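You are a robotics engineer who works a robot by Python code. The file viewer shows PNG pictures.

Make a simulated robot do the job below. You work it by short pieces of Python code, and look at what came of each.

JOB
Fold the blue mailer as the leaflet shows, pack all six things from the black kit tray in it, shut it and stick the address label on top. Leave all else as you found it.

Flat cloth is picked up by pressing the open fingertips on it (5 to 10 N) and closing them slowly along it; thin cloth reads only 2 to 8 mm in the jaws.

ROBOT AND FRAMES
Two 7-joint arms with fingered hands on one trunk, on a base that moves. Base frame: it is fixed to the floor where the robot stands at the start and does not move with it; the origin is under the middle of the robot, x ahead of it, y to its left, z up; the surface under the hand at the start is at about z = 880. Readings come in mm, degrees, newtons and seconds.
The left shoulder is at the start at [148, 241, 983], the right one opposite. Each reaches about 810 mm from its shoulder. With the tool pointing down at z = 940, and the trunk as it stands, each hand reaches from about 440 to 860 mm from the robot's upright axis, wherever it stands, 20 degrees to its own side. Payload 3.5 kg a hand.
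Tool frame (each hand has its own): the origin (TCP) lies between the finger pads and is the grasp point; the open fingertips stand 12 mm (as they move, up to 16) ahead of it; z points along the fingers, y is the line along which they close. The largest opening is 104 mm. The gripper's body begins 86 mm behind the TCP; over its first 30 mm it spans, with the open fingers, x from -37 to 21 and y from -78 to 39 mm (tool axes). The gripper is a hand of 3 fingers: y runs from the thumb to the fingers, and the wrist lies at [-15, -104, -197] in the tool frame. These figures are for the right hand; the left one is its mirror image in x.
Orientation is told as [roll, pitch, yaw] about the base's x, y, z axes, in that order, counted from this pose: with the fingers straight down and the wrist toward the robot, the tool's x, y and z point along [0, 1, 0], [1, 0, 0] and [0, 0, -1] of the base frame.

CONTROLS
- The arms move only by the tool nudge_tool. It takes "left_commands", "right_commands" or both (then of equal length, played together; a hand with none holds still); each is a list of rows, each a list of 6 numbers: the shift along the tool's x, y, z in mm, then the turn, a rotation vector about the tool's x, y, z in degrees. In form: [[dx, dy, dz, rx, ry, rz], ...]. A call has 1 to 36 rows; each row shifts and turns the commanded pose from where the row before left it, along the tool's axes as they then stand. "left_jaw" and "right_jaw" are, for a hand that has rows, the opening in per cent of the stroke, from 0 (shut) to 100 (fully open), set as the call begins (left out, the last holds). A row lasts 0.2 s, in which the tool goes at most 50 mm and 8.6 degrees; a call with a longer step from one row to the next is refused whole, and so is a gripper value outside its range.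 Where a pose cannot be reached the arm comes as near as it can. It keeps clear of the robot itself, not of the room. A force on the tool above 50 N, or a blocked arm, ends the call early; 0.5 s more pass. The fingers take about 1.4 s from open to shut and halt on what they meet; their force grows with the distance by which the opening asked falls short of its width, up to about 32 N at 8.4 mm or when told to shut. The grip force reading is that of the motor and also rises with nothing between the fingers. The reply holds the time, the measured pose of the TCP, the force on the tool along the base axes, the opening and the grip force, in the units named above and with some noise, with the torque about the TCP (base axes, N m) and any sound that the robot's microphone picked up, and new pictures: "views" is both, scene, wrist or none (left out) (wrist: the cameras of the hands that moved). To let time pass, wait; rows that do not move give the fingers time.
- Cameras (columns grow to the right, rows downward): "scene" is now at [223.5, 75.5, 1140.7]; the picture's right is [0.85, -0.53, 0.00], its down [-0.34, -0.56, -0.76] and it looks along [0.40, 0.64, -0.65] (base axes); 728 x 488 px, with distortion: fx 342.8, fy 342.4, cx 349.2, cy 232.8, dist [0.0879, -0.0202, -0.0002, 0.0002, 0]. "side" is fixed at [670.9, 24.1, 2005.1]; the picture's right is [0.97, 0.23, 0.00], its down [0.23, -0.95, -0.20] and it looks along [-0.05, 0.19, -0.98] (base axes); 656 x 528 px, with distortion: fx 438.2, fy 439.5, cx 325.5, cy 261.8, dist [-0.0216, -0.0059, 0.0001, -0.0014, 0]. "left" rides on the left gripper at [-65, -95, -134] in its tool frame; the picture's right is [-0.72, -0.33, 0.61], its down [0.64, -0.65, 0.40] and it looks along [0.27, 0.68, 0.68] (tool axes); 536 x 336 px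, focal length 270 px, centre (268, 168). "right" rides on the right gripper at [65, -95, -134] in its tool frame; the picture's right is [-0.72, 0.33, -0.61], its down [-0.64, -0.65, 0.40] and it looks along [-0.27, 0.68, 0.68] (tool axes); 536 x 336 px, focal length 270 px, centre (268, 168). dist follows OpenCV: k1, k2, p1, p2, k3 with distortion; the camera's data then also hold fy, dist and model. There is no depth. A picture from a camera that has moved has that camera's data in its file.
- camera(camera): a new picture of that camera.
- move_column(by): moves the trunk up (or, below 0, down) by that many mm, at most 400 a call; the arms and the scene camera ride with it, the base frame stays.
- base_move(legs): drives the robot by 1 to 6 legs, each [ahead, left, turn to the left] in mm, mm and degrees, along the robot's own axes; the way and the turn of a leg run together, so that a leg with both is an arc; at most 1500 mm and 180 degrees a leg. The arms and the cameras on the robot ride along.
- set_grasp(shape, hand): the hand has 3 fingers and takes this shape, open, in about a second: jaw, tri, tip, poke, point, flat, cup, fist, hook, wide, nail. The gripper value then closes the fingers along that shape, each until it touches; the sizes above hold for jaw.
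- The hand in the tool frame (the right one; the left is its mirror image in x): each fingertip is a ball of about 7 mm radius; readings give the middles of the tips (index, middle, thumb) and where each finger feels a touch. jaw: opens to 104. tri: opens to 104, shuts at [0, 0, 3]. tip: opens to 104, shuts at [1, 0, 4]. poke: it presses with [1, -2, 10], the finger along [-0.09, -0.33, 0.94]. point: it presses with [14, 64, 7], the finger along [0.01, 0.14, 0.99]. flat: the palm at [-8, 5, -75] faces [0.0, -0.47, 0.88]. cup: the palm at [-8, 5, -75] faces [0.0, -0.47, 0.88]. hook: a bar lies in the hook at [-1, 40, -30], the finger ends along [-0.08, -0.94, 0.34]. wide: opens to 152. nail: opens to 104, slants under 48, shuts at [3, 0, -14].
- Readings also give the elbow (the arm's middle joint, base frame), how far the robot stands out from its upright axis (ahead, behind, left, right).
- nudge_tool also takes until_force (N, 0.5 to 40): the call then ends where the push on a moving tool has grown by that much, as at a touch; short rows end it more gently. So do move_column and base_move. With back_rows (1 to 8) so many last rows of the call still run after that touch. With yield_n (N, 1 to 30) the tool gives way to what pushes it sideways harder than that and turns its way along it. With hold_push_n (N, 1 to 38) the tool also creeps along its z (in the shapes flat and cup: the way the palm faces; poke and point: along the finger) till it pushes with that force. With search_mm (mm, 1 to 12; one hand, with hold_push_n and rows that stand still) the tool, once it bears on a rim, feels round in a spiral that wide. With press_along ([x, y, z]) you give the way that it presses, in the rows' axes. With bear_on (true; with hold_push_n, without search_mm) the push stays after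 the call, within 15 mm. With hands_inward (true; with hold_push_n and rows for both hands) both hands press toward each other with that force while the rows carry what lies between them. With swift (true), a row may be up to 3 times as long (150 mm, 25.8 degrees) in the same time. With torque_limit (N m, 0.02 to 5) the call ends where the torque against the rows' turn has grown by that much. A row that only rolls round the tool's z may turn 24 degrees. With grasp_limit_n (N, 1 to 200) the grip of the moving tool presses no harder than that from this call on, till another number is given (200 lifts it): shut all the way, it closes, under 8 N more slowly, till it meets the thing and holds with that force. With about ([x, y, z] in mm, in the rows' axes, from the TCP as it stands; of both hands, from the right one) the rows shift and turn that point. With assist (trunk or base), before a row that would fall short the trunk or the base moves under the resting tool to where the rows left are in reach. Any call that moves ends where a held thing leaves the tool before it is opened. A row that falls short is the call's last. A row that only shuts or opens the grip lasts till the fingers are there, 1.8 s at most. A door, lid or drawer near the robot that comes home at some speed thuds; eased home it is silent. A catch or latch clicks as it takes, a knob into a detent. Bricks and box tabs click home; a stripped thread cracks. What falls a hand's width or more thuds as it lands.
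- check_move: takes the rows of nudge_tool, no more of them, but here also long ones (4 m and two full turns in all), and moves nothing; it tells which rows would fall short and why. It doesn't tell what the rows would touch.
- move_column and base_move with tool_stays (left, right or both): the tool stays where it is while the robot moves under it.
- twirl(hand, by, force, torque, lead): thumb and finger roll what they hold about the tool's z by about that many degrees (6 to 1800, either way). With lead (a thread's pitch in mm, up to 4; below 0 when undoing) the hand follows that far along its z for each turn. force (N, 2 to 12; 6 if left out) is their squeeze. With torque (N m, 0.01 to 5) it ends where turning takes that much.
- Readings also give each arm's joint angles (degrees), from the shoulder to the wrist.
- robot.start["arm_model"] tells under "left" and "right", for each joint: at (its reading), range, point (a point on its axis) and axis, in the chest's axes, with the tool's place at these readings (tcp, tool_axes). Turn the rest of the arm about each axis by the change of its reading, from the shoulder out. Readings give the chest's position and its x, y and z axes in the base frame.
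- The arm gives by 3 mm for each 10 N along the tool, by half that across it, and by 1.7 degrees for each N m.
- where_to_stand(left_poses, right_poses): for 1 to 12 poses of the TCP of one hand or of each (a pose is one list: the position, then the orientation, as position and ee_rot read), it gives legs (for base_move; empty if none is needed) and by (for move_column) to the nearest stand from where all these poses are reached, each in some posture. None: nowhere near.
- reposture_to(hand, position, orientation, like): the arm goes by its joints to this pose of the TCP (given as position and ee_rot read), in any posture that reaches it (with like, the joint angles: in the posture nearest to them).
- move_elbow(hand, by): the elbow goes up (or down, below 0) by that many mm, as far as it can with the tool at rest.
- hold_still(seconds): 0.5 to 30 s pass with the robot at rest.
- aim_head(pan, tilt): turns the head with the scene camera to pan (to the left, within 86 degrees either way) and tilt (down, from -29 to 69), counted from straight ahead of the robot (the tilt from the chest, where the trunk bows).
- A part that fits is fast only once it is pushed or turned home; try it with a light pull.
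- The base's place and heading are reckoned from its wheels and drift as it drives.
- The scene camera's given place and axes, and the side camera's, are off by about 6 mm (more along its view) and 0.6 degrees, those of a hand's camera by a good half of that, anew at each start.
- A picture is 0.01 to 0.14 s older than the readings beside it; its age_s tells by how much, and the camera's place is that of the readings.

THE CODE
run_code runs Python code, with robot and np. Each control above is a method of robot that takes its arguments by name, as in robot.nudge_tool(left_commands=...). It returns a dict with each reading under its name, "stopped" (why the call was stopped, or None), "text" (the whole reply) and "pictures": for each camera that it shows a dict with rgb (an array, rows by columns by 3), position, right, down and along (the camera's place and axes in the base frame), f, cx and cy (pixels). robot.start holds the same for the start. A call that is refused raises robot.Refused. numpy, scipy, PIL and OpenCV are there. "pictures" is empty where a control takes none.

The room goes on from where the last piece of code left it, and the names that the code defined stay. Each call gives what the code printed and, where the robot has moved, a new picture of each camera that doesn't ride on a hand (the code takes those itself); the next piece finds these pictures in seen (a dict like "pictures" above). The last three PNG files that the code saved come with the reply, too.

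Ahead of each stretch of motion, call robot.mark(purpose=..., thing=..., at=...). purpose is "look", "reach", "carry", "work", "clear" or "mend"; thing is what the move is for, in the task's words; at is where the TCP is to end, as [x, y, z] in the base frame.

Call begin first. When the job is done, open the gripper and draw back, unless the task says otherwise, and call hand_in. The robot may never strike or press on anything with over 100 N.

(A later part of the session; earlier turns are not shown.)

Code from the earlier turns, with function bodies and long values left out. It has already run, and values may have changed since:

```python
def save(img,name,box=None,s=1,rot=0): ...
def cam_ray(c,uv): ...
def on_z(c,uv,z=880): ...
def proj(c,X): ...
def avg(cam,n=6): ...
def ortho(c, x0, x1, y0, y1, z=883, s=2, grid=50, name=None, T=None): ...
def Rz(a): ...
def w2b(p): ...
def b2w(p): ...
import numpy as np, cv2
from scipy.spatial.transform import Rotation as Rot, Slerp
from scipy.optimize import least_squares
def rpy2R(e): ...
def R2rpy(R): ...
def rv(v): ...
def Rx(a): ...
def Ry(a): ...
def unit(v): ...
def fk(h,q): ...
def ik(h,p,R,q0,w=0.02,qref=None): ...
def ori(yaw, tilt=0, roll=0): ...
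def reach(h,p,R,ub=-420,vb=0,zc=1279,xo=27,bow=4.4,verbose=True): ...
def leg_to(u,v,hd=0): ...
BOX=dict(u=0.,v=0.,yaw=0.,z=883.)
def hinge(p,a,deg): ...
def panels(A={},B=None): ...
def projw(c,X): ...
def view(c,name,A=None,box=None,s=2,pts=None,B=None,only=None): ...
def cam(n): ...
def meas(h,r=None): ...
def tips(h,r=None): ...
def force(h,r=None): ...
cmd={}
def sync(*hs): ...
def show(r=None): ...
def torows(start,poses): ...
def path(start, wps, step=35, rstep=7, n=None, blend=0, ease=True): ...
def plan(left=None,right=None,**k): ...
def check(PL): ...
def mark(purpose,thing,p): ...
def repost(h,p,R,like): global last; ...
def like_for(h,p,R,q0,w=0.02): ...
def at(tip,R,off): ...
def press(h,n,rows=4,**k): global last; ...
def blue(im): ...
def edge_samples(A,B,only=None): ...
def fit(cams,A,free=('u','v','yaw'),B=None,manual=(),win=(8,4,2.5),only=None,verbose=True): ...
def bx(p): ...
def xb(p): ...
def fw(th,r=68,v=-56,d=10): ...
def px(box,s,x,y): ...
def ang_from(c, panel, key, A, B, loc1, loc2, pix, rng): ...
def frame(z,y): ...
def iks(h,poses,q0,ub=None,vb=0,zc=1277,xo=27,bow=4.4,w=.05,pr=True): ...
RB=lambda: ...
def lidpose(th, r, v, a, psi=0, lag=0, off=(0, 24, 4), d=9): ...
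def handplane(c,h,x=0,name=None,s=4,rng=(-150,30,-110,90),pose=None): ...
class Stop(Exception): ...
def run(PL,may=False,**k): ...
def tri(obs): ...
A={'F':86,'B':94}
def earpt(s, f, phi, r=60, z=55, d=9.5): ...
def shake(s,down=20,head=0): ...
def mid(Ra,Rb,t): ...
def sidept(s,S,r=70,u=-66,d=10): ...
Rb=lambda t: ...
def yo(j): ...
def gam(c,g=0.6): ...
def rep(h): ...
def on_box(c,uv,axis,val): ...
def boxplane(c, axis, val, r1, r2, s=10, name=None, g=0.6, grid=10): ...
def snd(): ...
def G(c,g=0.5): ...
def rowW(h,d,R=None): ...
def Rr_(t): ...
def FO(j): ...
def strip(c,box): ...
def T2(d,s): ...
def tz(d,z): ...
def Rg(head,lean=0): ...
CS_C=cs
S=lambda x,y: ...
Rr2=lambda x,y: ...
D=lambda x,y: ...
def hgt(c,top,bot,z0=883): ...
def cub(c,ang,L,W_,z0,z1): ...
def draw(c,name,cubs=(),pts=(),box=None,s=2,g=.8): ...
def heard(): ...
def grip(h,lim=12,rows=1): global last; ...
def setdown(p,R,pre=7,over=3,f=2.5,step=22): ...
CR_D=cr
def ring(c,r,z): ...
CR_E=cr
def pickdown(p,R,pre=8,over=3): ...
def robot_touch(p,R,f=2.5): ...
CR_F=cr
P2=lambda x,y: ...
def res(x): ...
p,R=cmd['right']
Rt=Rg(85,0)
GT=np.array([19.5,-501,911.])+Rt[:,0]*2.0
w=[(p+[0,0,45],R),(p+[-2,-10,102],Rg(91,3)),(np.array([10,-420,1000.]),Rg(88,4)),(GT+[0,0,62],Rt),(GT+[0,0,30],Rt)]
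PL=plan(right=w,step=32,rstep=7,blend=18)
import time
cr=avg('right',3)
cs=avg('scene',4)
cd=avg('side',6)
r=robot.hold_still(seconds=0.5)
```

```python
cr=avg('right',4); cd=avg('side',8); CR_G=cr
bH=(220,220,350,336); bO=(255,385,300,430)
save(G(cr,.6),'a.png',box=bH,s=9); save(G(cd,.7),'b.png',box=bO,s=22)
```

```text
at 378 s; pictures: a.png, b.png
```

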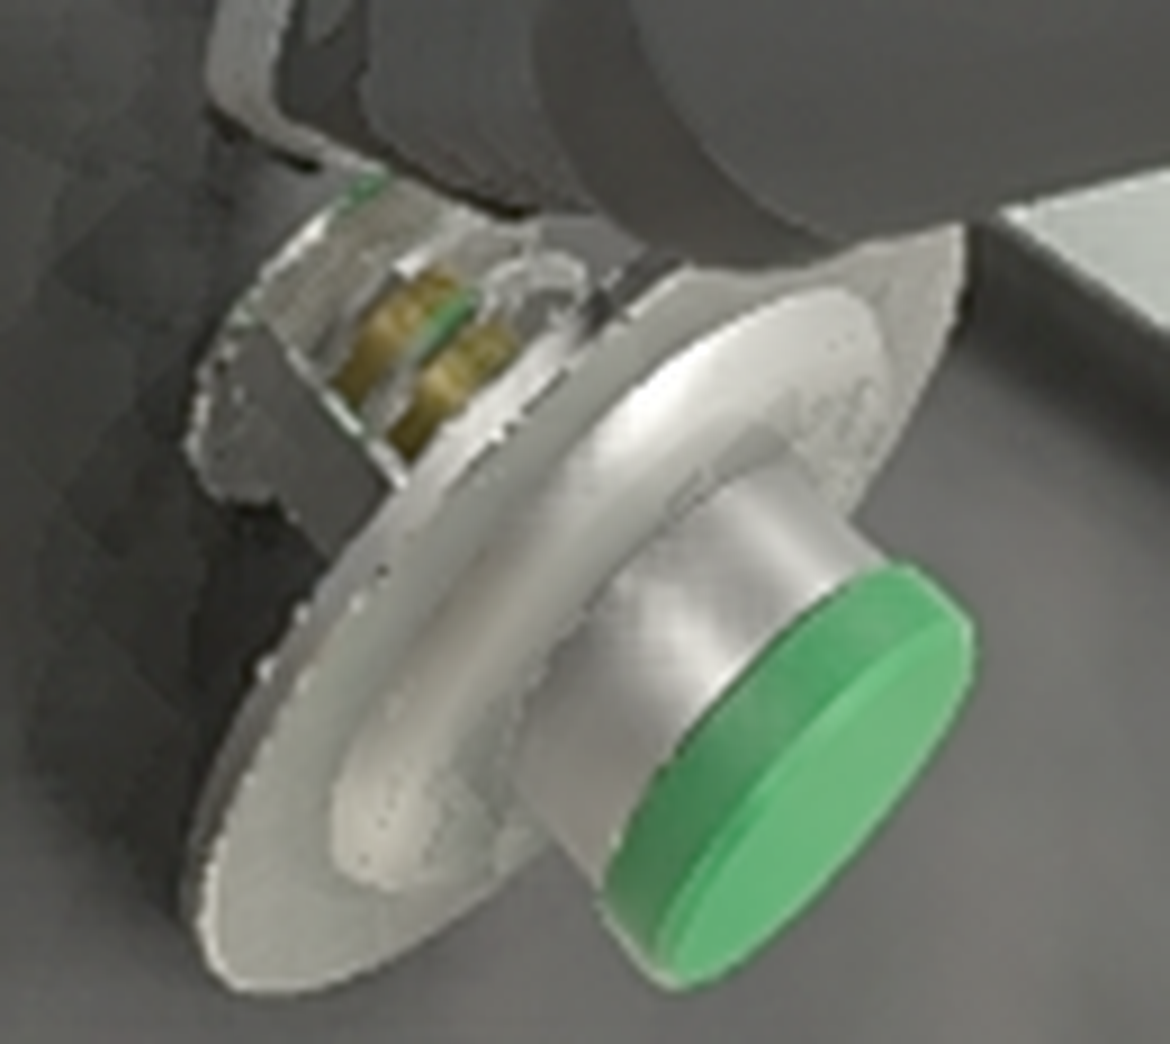

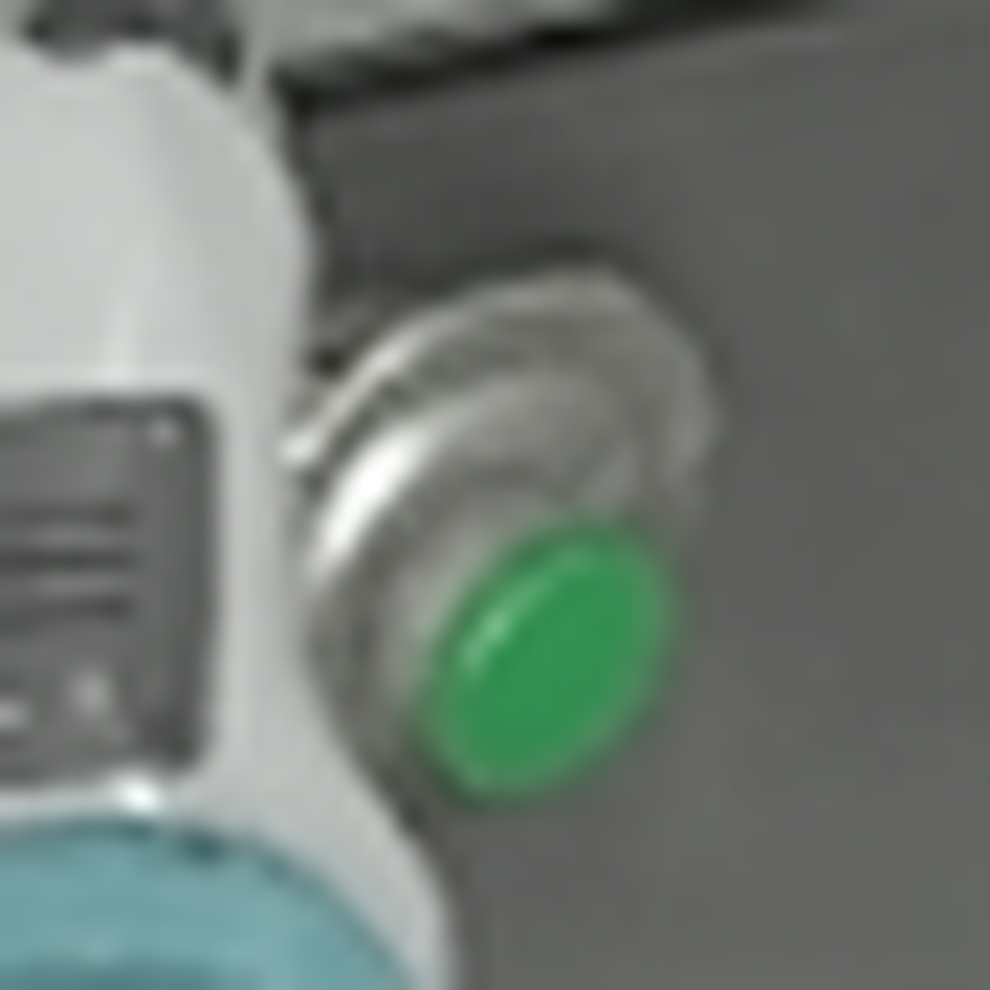

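```python
Hh=lambda x,y:px(bH,9,x,y); Oo=lambda x,y:px(bO,22,x,y)
def circ(c,a,r,n=360):
    e1=unit(np.cross(a,[0,0,1.])) if abs(a[2])<.999 else np.array([1.,0,0]); e2=np.cross(a,e1); t=np.linspace(0,2*np.pi,n)
    return c+r*(np.outer(np.cos(t),e1)+np.outer(np.sin(t),e2))
def dist2(c,P,pts,off=(0,0,0)):
    q=proj(c,np.array([w2b(p-np.array(off)) for p in P])); o=[]
    for t in pts:
        d=np.linalg.norm(q-np.array(t),axis=1); i=int(np.clip(d.argmin(),1,len(q)-2)); tg=unit(q[i+1]-q[i-1]); o.append(np.cross(np.r_[tg,0],np.r_[np.array(t)-q[i],0])[2])
    return o
fl=[Hh(*q) for q in [(205,900),(240,988),(330,985),(440,930),(270,700),(400,530),(560,378),(690,268),(963,240),(950,320),(890,440)]]
cp=[Hh(*q) for q in [(665,965),(690,988),(780,935),(900,790),(972,660),(955,617),(850,670),(735,810)]]
cb=[Hh(*q) for q in [(605,890),(660,775),(780,635),(880,570)]]
nk=[Hh(*q) for q in [(520,760),(570,630),(690,500)]]
flo=[Oo(*q) for q in [(575,270),(690,340),(718,420),(440,310),(350,375)]]; cpo=[Oo(*q) for q in [(600,530),(670,600),(610,740),(510,795),(440,735),(490,610)]]
def ax(az,tl): return np.array([np.sin(np.radians(tl))*np.cos(np.radians(az)),np.sin(np.radians(tl))*np.sin(np.radians(az)),np.cos(np.radians(tl))])
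def res(x):
    c=x[:3]; a=ax(x[3],x[4]); off=(9,3,0)
    return np.r_[dist2(CR_G,circ(c,a,x[8]),fl),dist2(CR_G,circ(c+a*x[5],a,x[9]),cp),dist2(CR_G,circ(c+a*x[6],a,x[9]+.3),cb),dist2(CR_G,circ(c+a*x[7],a,x[9]-.8),nk),
      .7*np.array(dist2(cd,circ(c,a,x[8]),flo,off)),.7*np.array(dist2(cd,circ(c+a*x[5],a,x[9]),cpo,off)),(c[2]-(884+x[8]*np.sin(np.radians(x[4]))-1))*1.0,(x[8]-34)*1.]
s_=least_squares(res,[50,-520,911,-55,52,21,16,5,34,14.5],diff_step=1e-4); print(np.round(s_.x,1),np.round(np.abs(s_.fun).max(),2))
x=s_.x; TC=x[:3]; TA=ax(x[3],x[4]); print(TC+TA*x[5],TA)
```

```text
[  49.4 -527.6  911.5  -45.6   52.8   18.7   14.     4.2   34.2   14.7] 2.67
[  59.84190884 -538.20504026  922.83674371] [ 0.55761286 -0.56923061  0.60418905]
at 378 s; pictures: none, as the robot has not moved
```

```python
sync('right'); p,R=cmd['right']
yv=unit(np.cross([0,0,1.],TA)); zv=-ax(-45.6,48); Ra=np.c_[np.cross(yv,zv),yv,zv]; print(np.round(Ra,2))
GP=TC+zv*10+Ra[:,0]*2.5
mark('mend','thermostat with the green cap',GP)
PL=plan(right=[(p+[-7,6,22],R),(p+[-6,4,62],R)],step=22,blend=6); run(PL,quiet=True)
w=[(GP-zv*75+[0,0,25],mid(R,Ra,.7)),(GP-zv*48,Ra)]
PL=plan(right=w,step=22,rstep=7.5,blend=12)
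assert check(PL); run(PL,rj=80); sync('right')
cr=avg('right',3); cs=avg('scene',3); cd=avg('side',3)
pts=list(circ(TC,TA,34.2,30))+list(circ(TC+TA*18.7,TA,14.7,20))
draw(cr,'a.png',pts=pts,box=(120,120,380,336),s=4,g=.6); draw(cs,'b.png',pts=pts,box=(365,170,525,305),s=7,g=.6)
```

```text
[[-0.47  0.71 -0.52]
 [ 0.48  0.7   0.53]
 [ 0.74 -0.   -0.67]]
check(10 rows): every row is in reach
t 381.2 stopped: None
  l [ -39.5   59.9 1021.4] rpy [  0.2 -25.1 -45.3] F [-0.6 -0.6  0.1] w 54.0 g 0.0 q [59, 103, -89, 132, -13, 10, 79] tips [[-21, 33, 1033], [-9, 45, 1034], [-60, 83, 1003]]
  r [  67.  -545.1  939.2] rpy [48.1  0.1 44.3] F [ 0.9 -0.4  0.5] w 83.8 g 0.0 q [41, 39, -19, 51, -80, 96, 142] tips [[97, -506, 941], [104, -514, 928], [29, -579, 937]]
  > right joints allow a turn about the tool's z of: [20.0, -10.0]
at 381 s; pictures: scene, side, a.png, b.png
```

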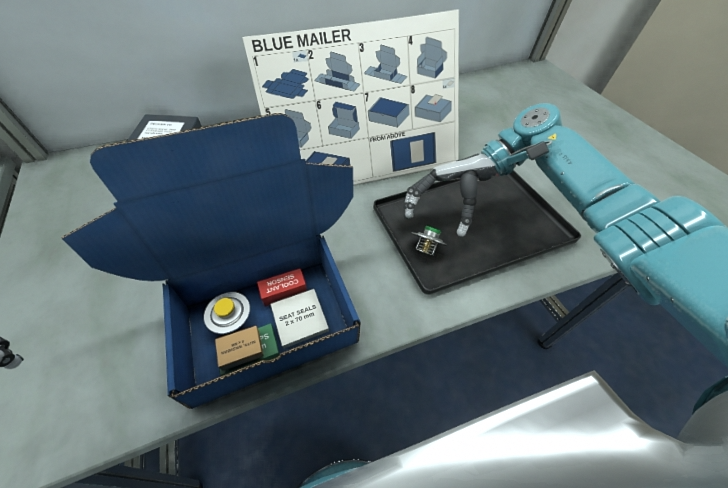

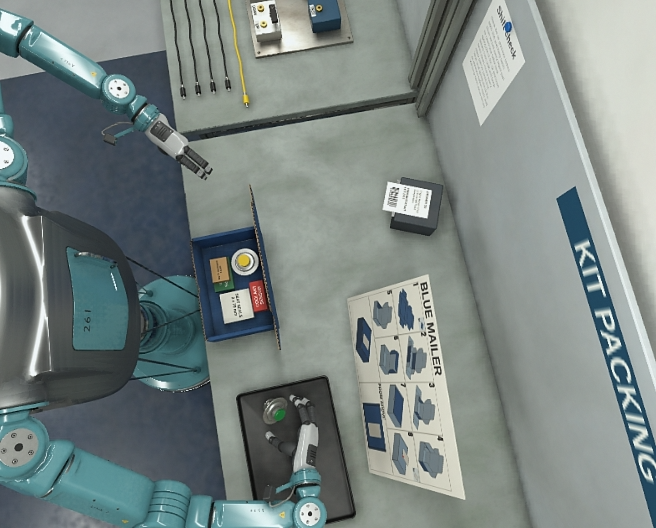

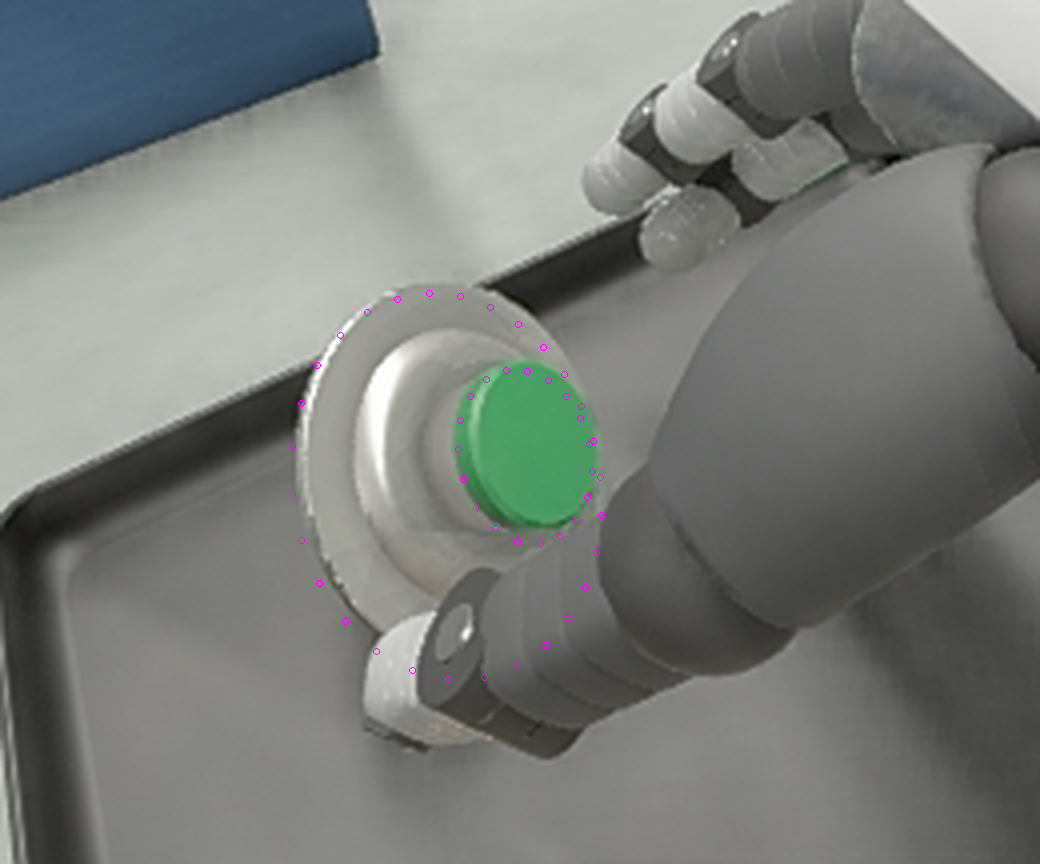

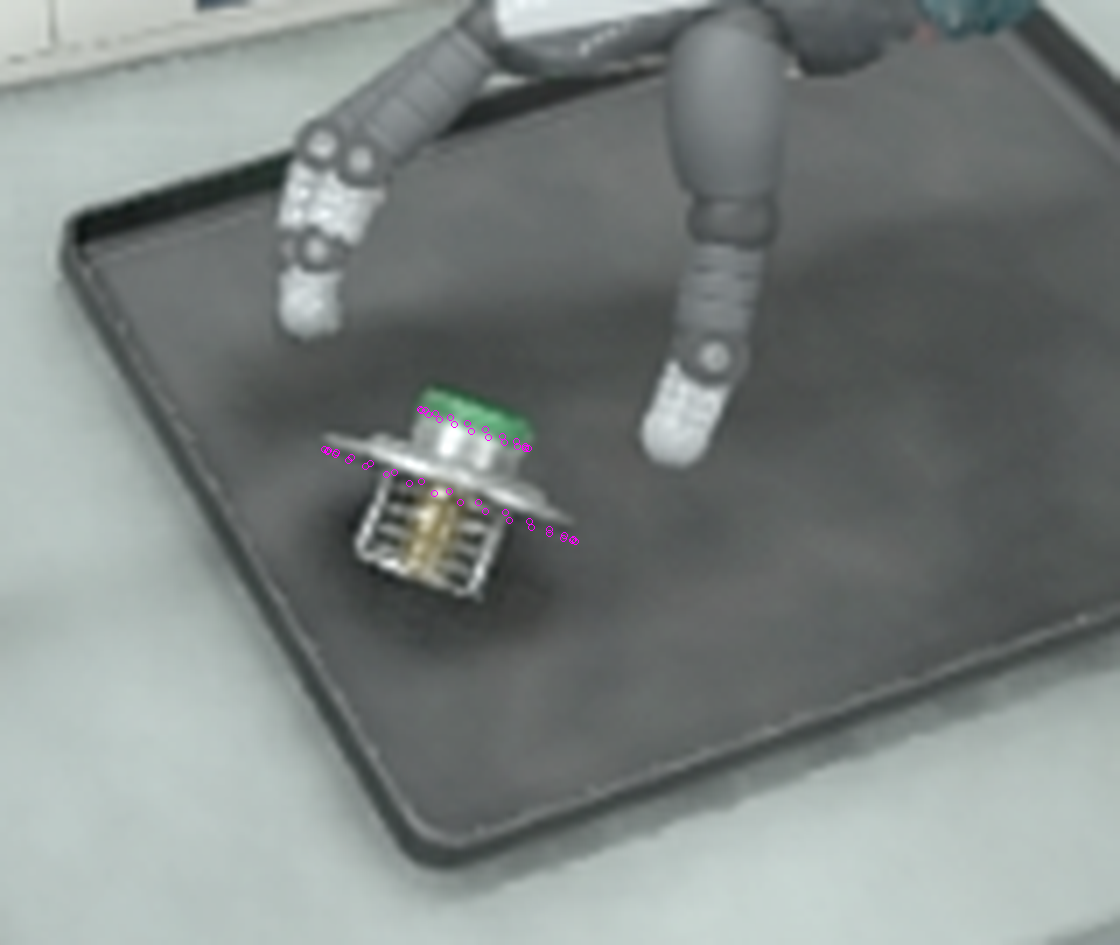

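```python
CR_H=cr; CS_H=cs
H2=lambda x,y:px((120,120,380,336),4,x,y); S2_=lambda x,y:px((365,170,525,305),7,x,y)
fl2=[H2(*q) for q in [(430,283),(350,322),(299,420),(312,540),(372,630),(500,292),(565,355)]]
cp2=[H2(*q) for q in [(530,362),(475,400),(476,470),(540,524),(597,470),(590,400)]]
def res(x):
    c=x[:3]; a=ax(x[3],x[4]); P=lambda q:proj(CS_H,np.array([w2b(q)]))[0]
    e=unit(np.cross(a,c-b2w(CS_H['position'])))
    if P(c+e)[0]<P(c-e)[0]: e=-e
    return np.r_[.6*np.array(dist2(CR_G,circ(c,a,34.2),fl)),.6*np.array(dist2(CR_G,circ(c+a*x[5],a,14.7),cp)),dist2(CR_H,circ(c,a,34.2),fl2),dist2(CR_H,circ(c+a*x[5],a,14.7),cp2),
      2*(P(c-e*34.2)-S2_(322,435)),2*(P(c+e*34.2)-S2_(578,522)),2*(P(c+a*x[5])-S2_(480,398))]
s_=least_squares(res,[50,-528,913,-46,52,19],diff_step=1e-4); print(np.round(s_.x,1),np.round(s_.fun,1))
T=tips('right'); print([np.round((proj(CS_H,np.array([w2b(t)]))[0]-[365,170]+.5)*7) for t in T])
```

```text
[  50.9 -526.8  912.5  -46.2   52.3   19.4] [ 2.   1.5 -0.3 -1.2  2.2  1.3  0.1  0.2 -1.3 -1.5 -2.   1.7  0.  -1.4
 -2.1 -1.8  1.3  2.8  2.4  0.6 -0.2  0.1 -0.5 -0.5  1.9  0.5 -0.6 -1.2
 -1.3 -2.2 -0.4  1.4 -0.3  2.5 -2.1  4.2 -2.6  6.6]
[array([310., 316.]), array([321., 320.]), array([687., 442.])]
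at 381 s; pictures: none, as the robot has not moved
```

```python
x=s_.x; TC=x[:3]; TA=ax(x[3],x[4])
GP=TC+zv*10.5+Ra[:,0]*2.5
run(plan(right=[(GP-zv*16,Ra)],step=12),quiet=True)
robot_touch(GP,Ra)
last=robot.nudge_tool(right_commands=[[0]*6]*3,right_jaw=50,grasp_limit_n=9)
print(last['right_gripper_width'],last['right_grasp_force'],last.get('right_touch'),np.round(force('right'),1),last['right_fingertips'])
cr=cam('right'); cs=avg('scene',3)
save(G(cr,.6),'a.png',box=(120,120,380,336),s=4); save(G(cs,.6),'b.png',box=(365,170,525,305),s=7)
```

```text
touch False [  45.3 -522.4  905.4] [-0.4 -0.2 -0.2] None
49.7 2.7 [[4.9, 34.5, -11.4], [-11.1, 34.0, -9.0], [-0.4, -34.0, -14.6]] [0.2 0.4 0.1] [[5.1, 32.1, 3.8], [-10.7, 28.0, 2.8], [-0.3, -33.5, 2.9]]
at 385 s; pictures: scene, side, a.png, b.png
```

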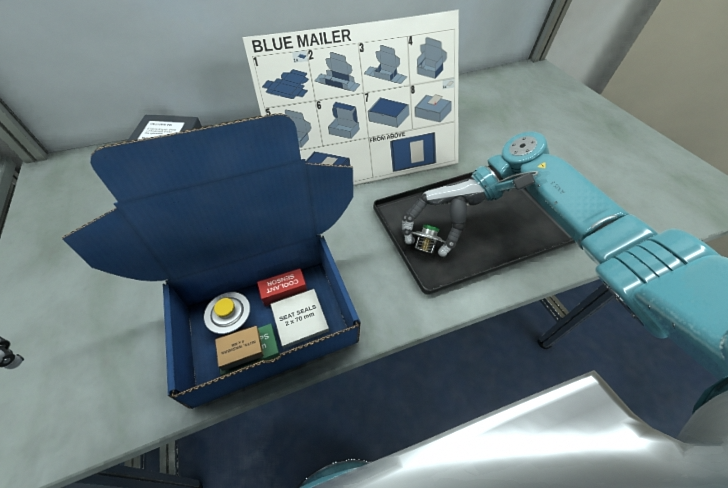

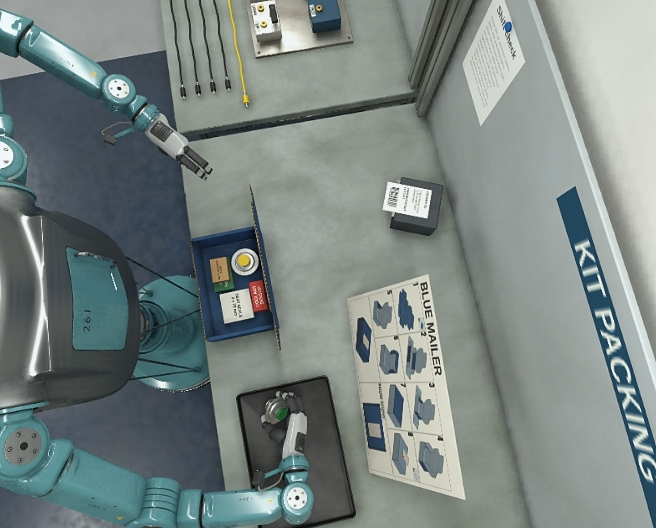

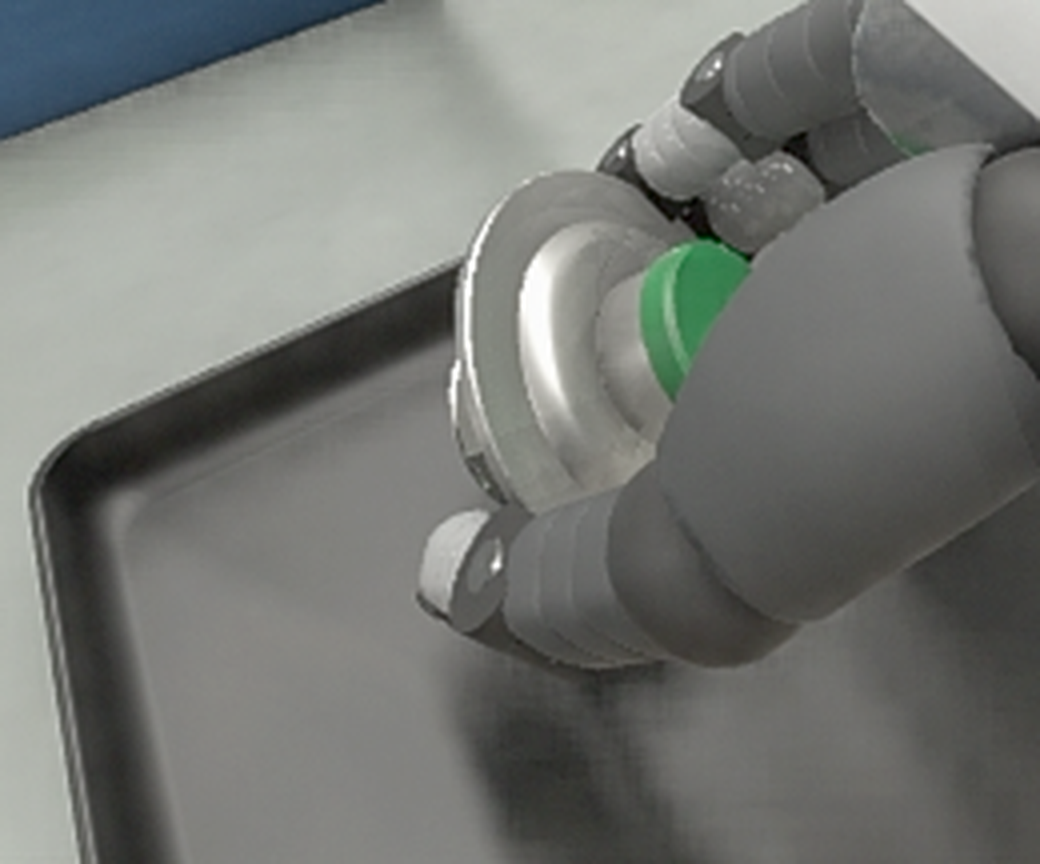

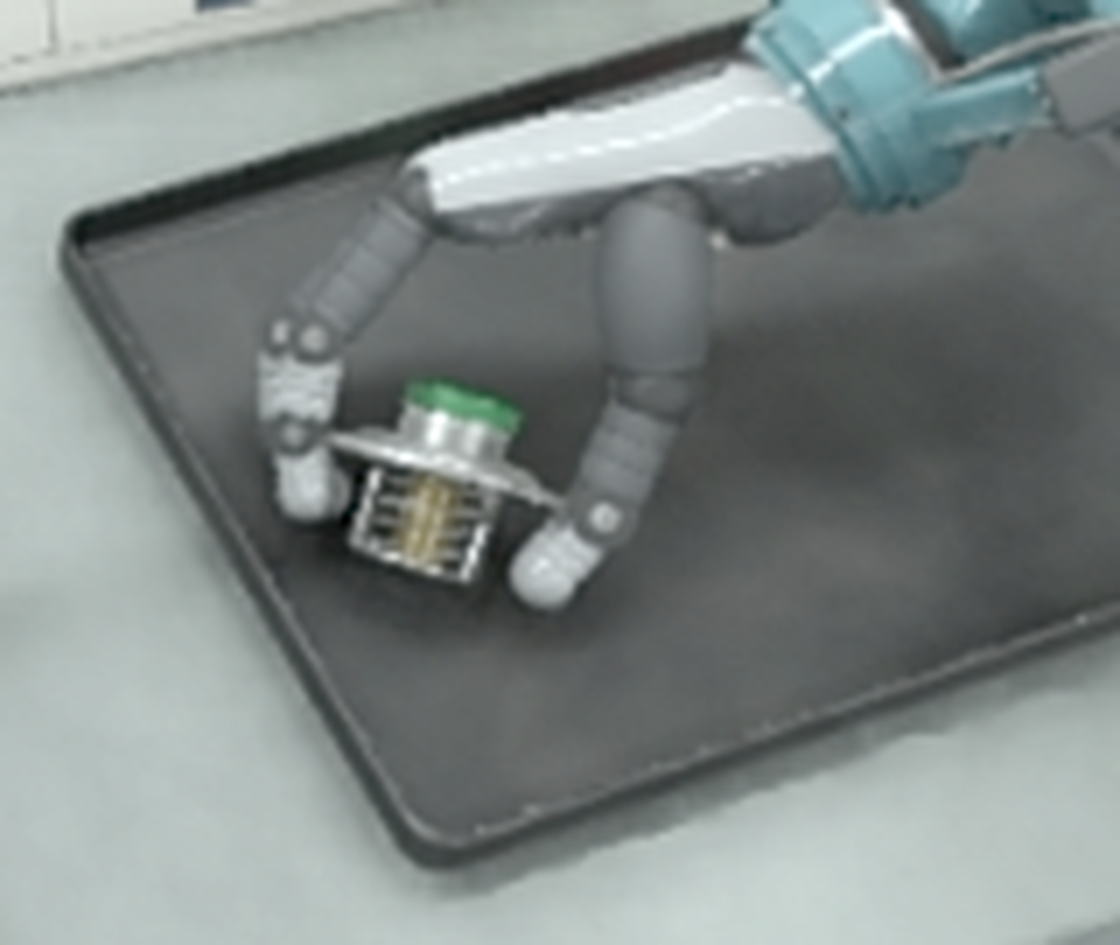

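```python
last=robot.nudge_tool(right_commands=[[0]*6]*2,right_jaw=42,grasp_limit_n=8)
print(last['right_gripper_width'],last['right_grasp_force'],last.get('right_touch'),np.round(force('right'),1))
t=np.array(last['right_touch'],float); assert t[:,2].max()<-4
n=unit(np.array([0.10,-0.055,1.])); 
Rfix=Rot.from_rotvec(np.cross(n,[0,0,1.])).as_matrix()     # Rfix@n = z
Rq=Rg(86,0)@Rfix
cen=np.array([-2.5,0,-12.])                                # flange centre in the tool frame
PT=bx([2,-50,12.5+28])-Rq@cen
sync('right'); p,R=cmd['right']
w=[(p+[3,-3,30],R),(np.array([35,-515,975.]),mid(R,Rq,.45)),(np.array([10,-450,1000.]),mid(R,Rq,.8)),(PT+[-2,-35,88],Rq),(PT+[0,0,68],Rq),(PT+[0,0,30],Rq)]
PL=plan(right=w,step=28,rstep=6.5,blend=16)
mark('carry','thermostat with the green cap',PT)
assert check(PL); run(PL); sync('right')
cr=cam('right'); cs=avg('scene',3)
def flange_pts(): 
    p,R=meas('right'); c=p+R@cen; return list(circ(c,np.array([0,0,1.]),34.2,30))+list(circ(c+[0,0,19],np.array([0,0,1.]),14.7,20))
draw(cr,'a.png',pts=flange_pts(),box=(120,120,380,336),s=4,g=.6); draw(cs,'b.png',pts=flange_pts(),box=(200,230,370,400),s=6,g=.6)
```

```text
47.7 7.7 [[4.9, 32.9, -11.1], [-11.3, 34.1, -9.4], [0.1, -33.9, -16.1]] [-0.6  1.1  0.5]
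check(21 rows): every row is in reach
t 390.9 stopped: None
  l [ -39.6   59.8 1021.4] rpy [  0.4 -25.  -45.2] F [-1.4  0.1  0.7] w 54.0 g 0.1 q [59, 103, -89, 132, -13, 10, 79] tips [[-21, 33, 1033], [-10, 45, 1034], [-61, 83, 1003]]
  r [  -3.2 -261.7  942.9] rpy [-5.8 -3.2 86.2] F [ 0.   0.  -1.4] w 47.6 g 8.4 q [31, 24, -42, 115, -124, 78, 148] tips [[-7, -230, 940], [10, -235, 943], [-5, -294, 938]]
  > right_touch: [[6.1, 33.2, -11.0], [-10.7, 33.4, -10.1], [-0.2, -34.1, -17.2]]
  > right joints allow a turn about the tool's z of: [40.0, -360.0]
at 391 s; pictures: scene, side, a.png, b.png
```

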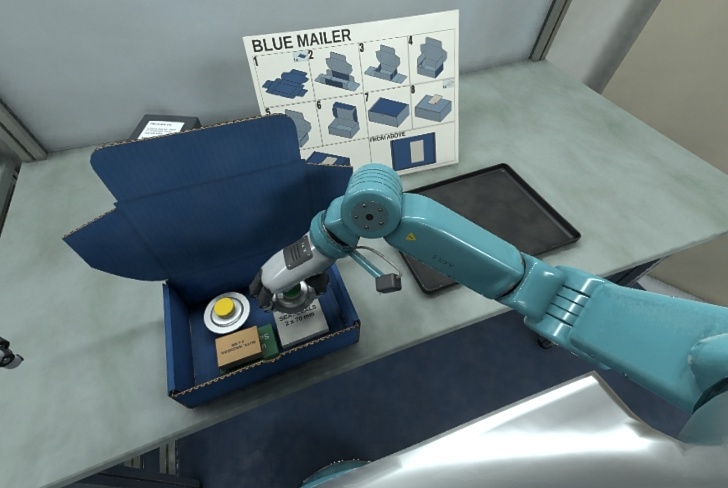

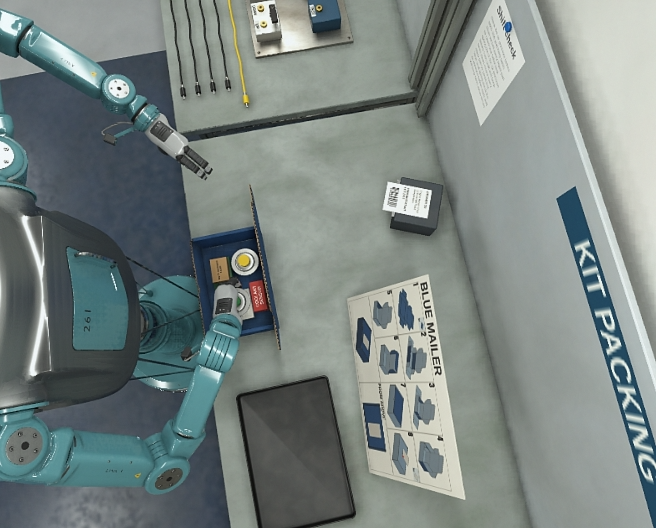

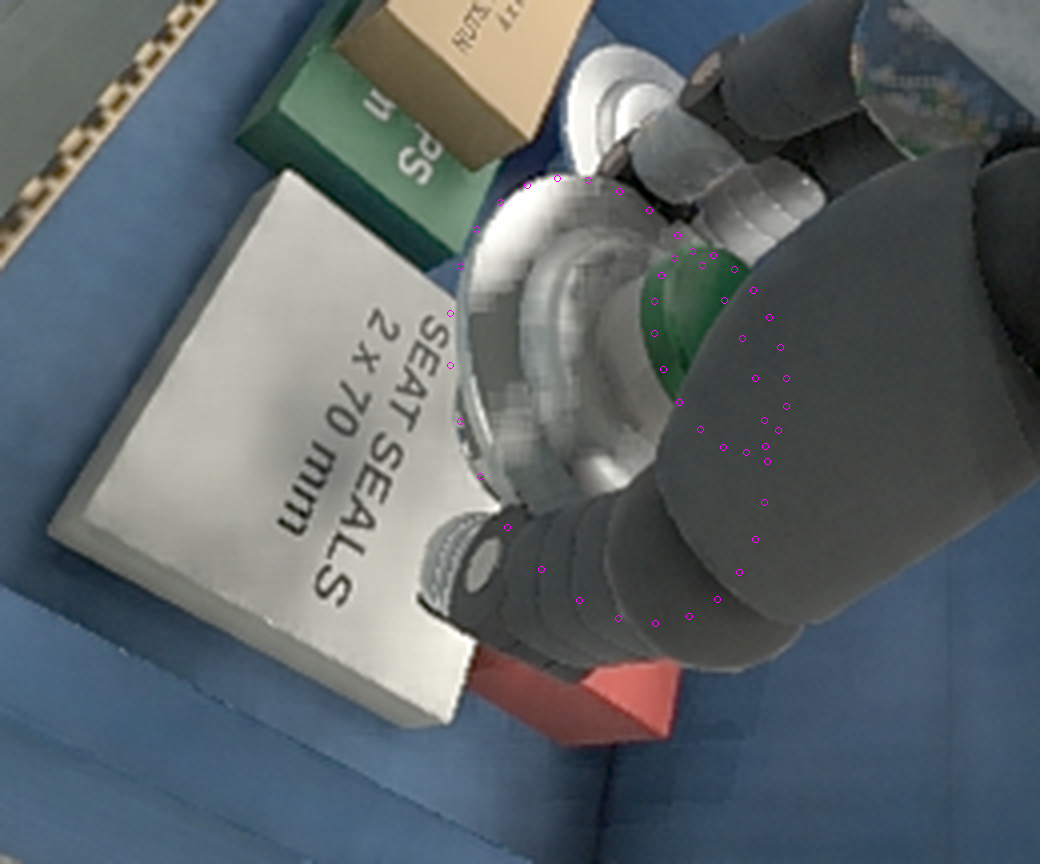

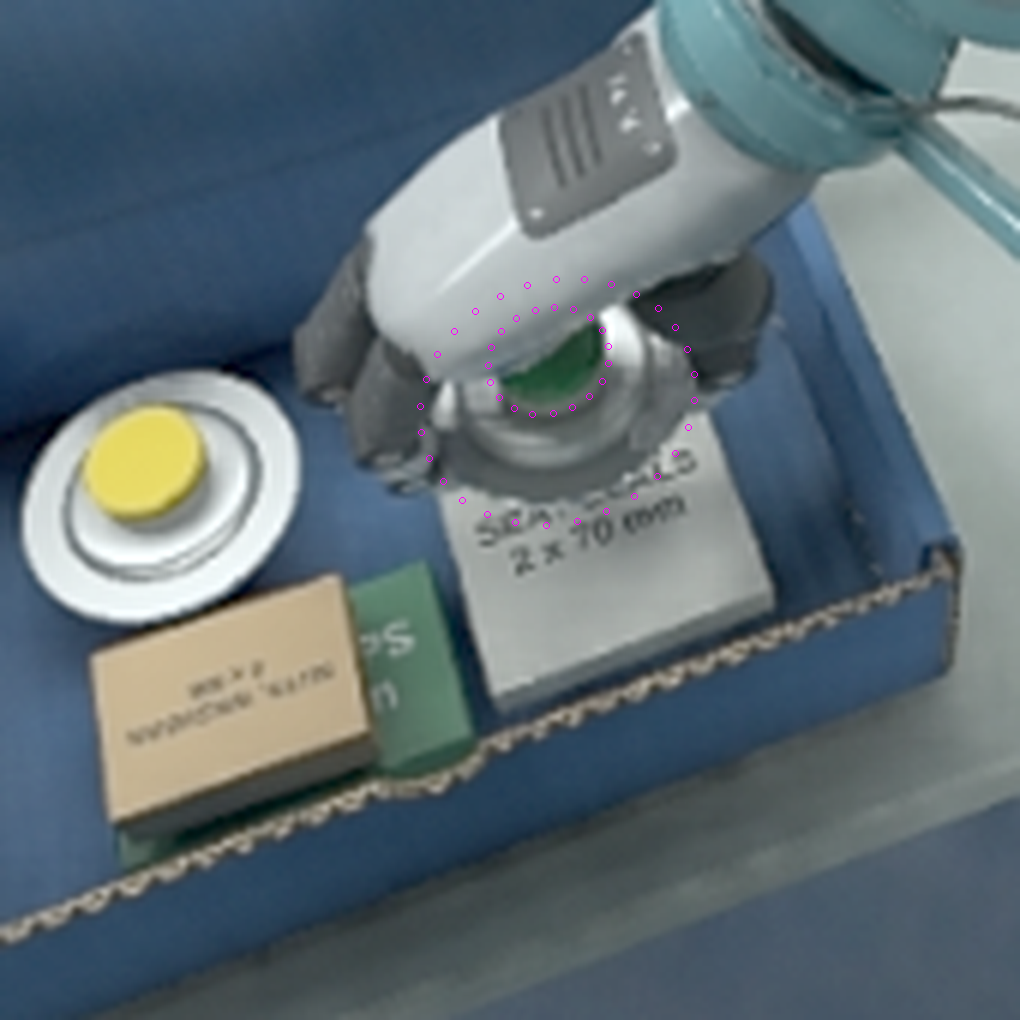

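```python
PT=bx([-2,-50,12.5+28])-Rq@cen
setdown(PT,Rq,pre=8,over=4,f=2.0,step=12)
print(last.get('right_touch'))
p,R=cmd['right']
mark('clear','thermostat with the green cap',p+[0,0,100])
run(plan(right=[(p+[0,0,.5],R)],n=3,ease=False),rj=78,quiet=True,grasp_limit_n=200); rep('right')
cs=cam('scene'); save(G(cs,.6),'b.png',box=(200,230,370,400),s=6)
run(plan(right=[(p+[-2,1,45],R),(p+[-6,-4,95],R)],step=20,blend=8),quiet=True); sync('right'); rep('right')
cr=avg('right',3); save(G(cr,.6),'a.png',s=2)
```

```text
down stopped in row 4 (right hand): the force on the tool changed by as much as was asked; the commanded pose now lies on the row's line, as far along as the tool got [ -1.6 -48.9  28.5] [-0.  -0.3  0.9] []
[[5.7, 32.6, -11.2], [-11.5, 34.2, -9.4], [-0.2, -33.3, -17.6]]
[[-3.0, -3.0, 26.0], [13.0, -5.0, 28.0], [-6.0, -98.0, 22.0]] [0.5 0.6 0. ] w 81.4 g 0.1 []
[[-9.0, -6.0, 121.0], [6.0, -8.0, 123.0], [-12.0, -101.0, 117.0]] [0.7 1.  0.7] w 81.4 g 0.0 []
at 397 s; pictures: scene, side, b.png, a.png
```

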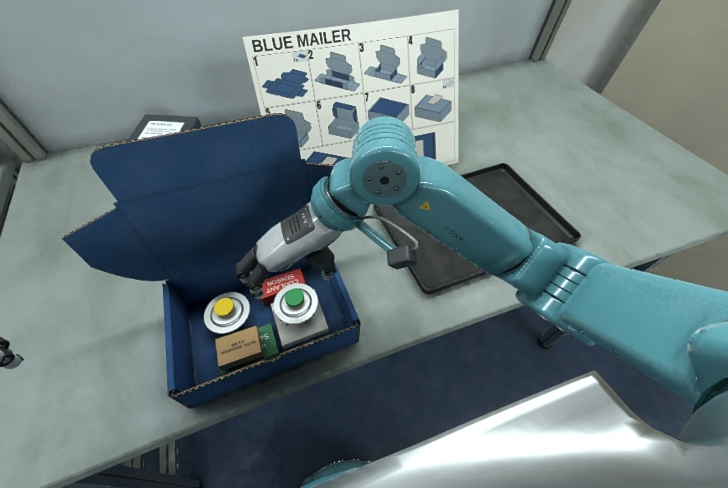

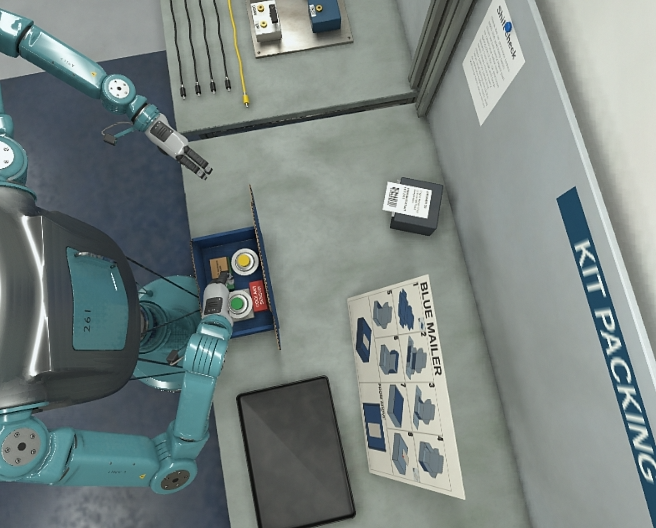

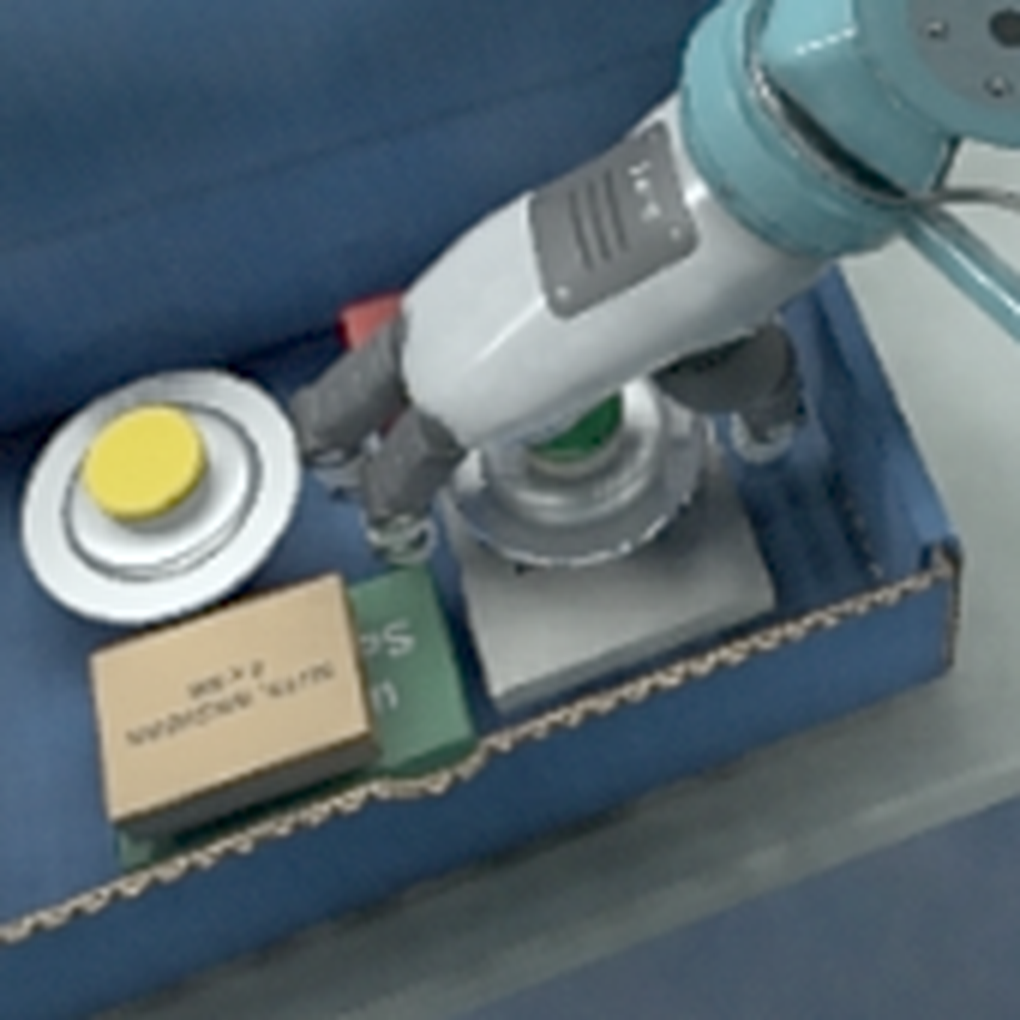

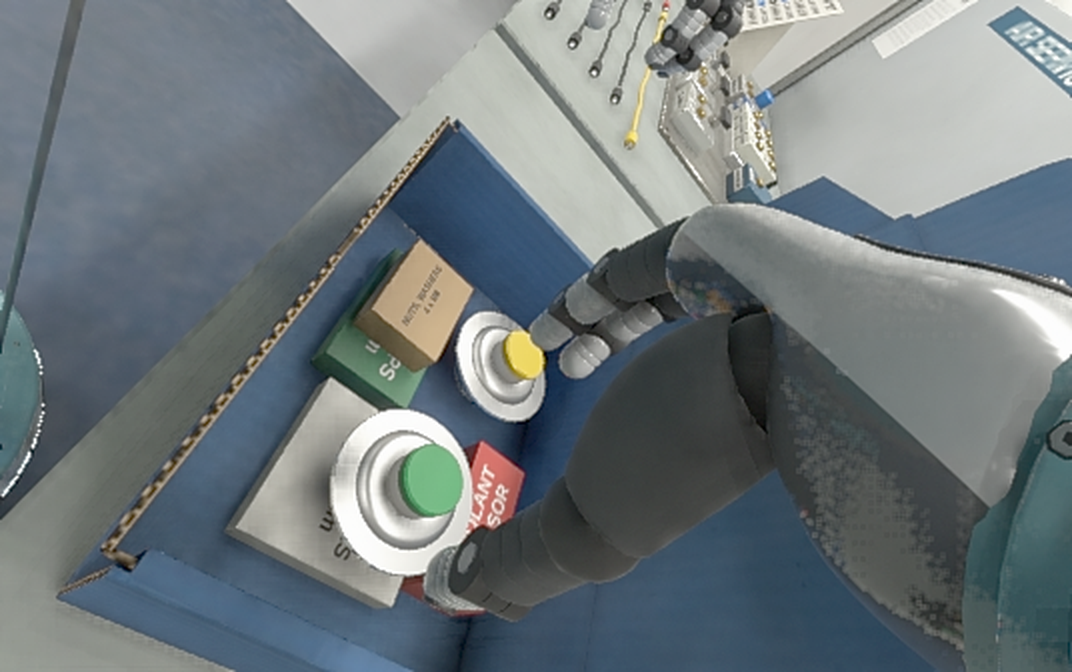

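```python
cs=avg('scene',6); cd=avg('side',6)
A.update(lid=0,tuck=0,dL=0,dR=0)
A2,B2=fit([cs,cd],A,free=('u','v','yaw','B','lid'),B=BOX)
A3,B3=fit([cs],A,free=('u','v','yaw','B'),B=BOX)
P=panels(dict(A,B=90),dict(u=0,v=0,yaw=0,z=0))
print(type(P))
for k,v in (P.items() if isinstance(P,dict) else enumerate(P)):
    if k in ('lid','tuck','dL','dR','B','F') or not isinstance(k,str): print(k,np.round(np.array(v),1).tolist())
P=panels(dict(A,B=90,lid=30,tuck=40,dR=50),dict(u=0,v=0,yaw=0,z=0))
for k in ('lid','tuck','dR'): print(k,np.round(np.array(P[k]),1).tolist())
print(np.round(frame(np.array([1.,0,0]),np.array([0,-1.,0])),2), np.round(shake(1,15),2))
```

```text
fit {'u': -3.0, 'v': -213.8, 'yaw': 1.6, 'B': 84.1, 'lid': 1.5} n [149, 275] med 0.86
fit {'u': -3.4, 'v': -213.2, 'yaw': 1.2, 'B': 85.4} n [140] med 1.21
<class 'dict'>
Traceback (most recent call last):
  File "code135", line 8, in <module>
    if k in ('lid','tuck','dL','dR','B','F') or not isinstance(k,str): print(k,np.round(np.array(v),1).tolist())
                                                                                        ~~~~~~~~^^^
ValueError: setting an array element with a sequence. The requested array has an inhomogeneous shape after 2 dimensions. The detected shape was (2, 4) + inhomogeneous part.
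at 397 s; pictures: none, as the robot has not moved
```

```python
print(list(P.keys()))
for k in ('lid','tuck','dR','B'): print(k,[np.round(np.array(x),1).tolist() for x in P[k]])
P=panels(dict(A,B=90,lid=30,tuck=40,dR=50),dict(u=0,v=0,yaw=0,z=0))
for k in ('lid','tuck','dR'): print(k,np.round(np.array(P[k][0]),1).tolist())
print(np.round(frame(np.array([1.,0,0]),np.array([0,-1.,0])),2), np.round(shake(1,15),2))
view(cs,'a.png',A2,box=(40,100,400,420),s=3,B=B2)
```

```text
['bottom', 'F', 'B', 'lid', 'tuck', 'eFL', 'eBL', 'dL', 'SL', 'PL', 'IL', 'slotL1', 'slotL-1', 'eFR', 'eBR', 'dR', 'SR', 'PR', 'IR', 'slotR1', 'slotR-1']
lid [[[0.0, 0.0, -1.0, 81.0], [0.0, 1.0, 0.0, 0.0], [1.0, 0.0, 0.0, -81.0], [0.0, 0.0, 0.0, 1.0]], [[81.0, 114.0, 78.5], [81.0, -114.0, 78.5], [81.0, -114.0, 237.0], [81.0, 114.0, 237.0]]]
tuck [[[0.0, 0.0, -1.0, 81.0], [0.0, 1.0, 0.0, 0.0], [1.0, 0.0, 0.0, -81.0], [0.0, 0.0, 0.0, 1.0]], [[81.0, 110.0, 237.0], [81.0, -110.0, 237.0], [81.0, -110.0, 294.0], [81.0, -105.0, 305.0], [81.0, -93.0, 309.0], [81.0, 93.0, 309.0], [81.0, 105.0, 305.0], [81.0, 110.0, 294.0]]]
dR [[[0.0, 0.0, -1.0, 81.0], [0.0, 1.0, 0.0, 0.0], [1.0, 0.0, 0.0, -81.0], [0.0, 0.0, 0.0, 1.0]], [[81.0, -113.0, 81.0], [81.0, -131.0, 87.0], [81.0, -151.0, 103.0], [81.0, -168.0, 124.0], [81.0, -183.0, 149.0], [81.0, -183.0, 206.0], [81.0, -113.0, 230.0]]]
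B [[[0.0, 0.0, -1.0, 81.0], [0.0, 1.0, 0.0, 0.0], [1.0, 0.0, 0.0, -81.0], [0.0, 0.0, 0.0, 1.0]], [[81.0, 122.0, 0.0], [81.0, -122.0, 0.0], [81.0, -122.0, 78.5], [81.0, 122.0, 78.5]]]
lid [[-0.5, 0.0, -0.9, 160.7], [0.0, 1.0, 0.0, 0.0], [0.9, 0.0, -0.5, -59.6], [0.0, 0.0, 0.0, 1.0]]
tuck [[-0.9, 0.0, -0.3, 300.6], [0.0, 1.0, 0.0, 0.0], [0.3, 0.0, -0.9, 107.0], [0.0, 0.0, 0.0, 1.0]]
dR [[-0.5, 0.7, -0.6, 235.7], [0.0, 0.6, 0.8, -40.4], [0.9, 0.4, -0.3, -16.3], [0.0, 0.0, 0.0, 1.0]]
[[-0.  0.  1.]
 [ 0. -1.  0.]
 [ 1.  0.  0.]] [[-0.01  1.    0.03]
 [ 0.26  0.03 -0.97]
 [-0.97  0.   -0.26]]
at 397 s; pictures: a.png
```

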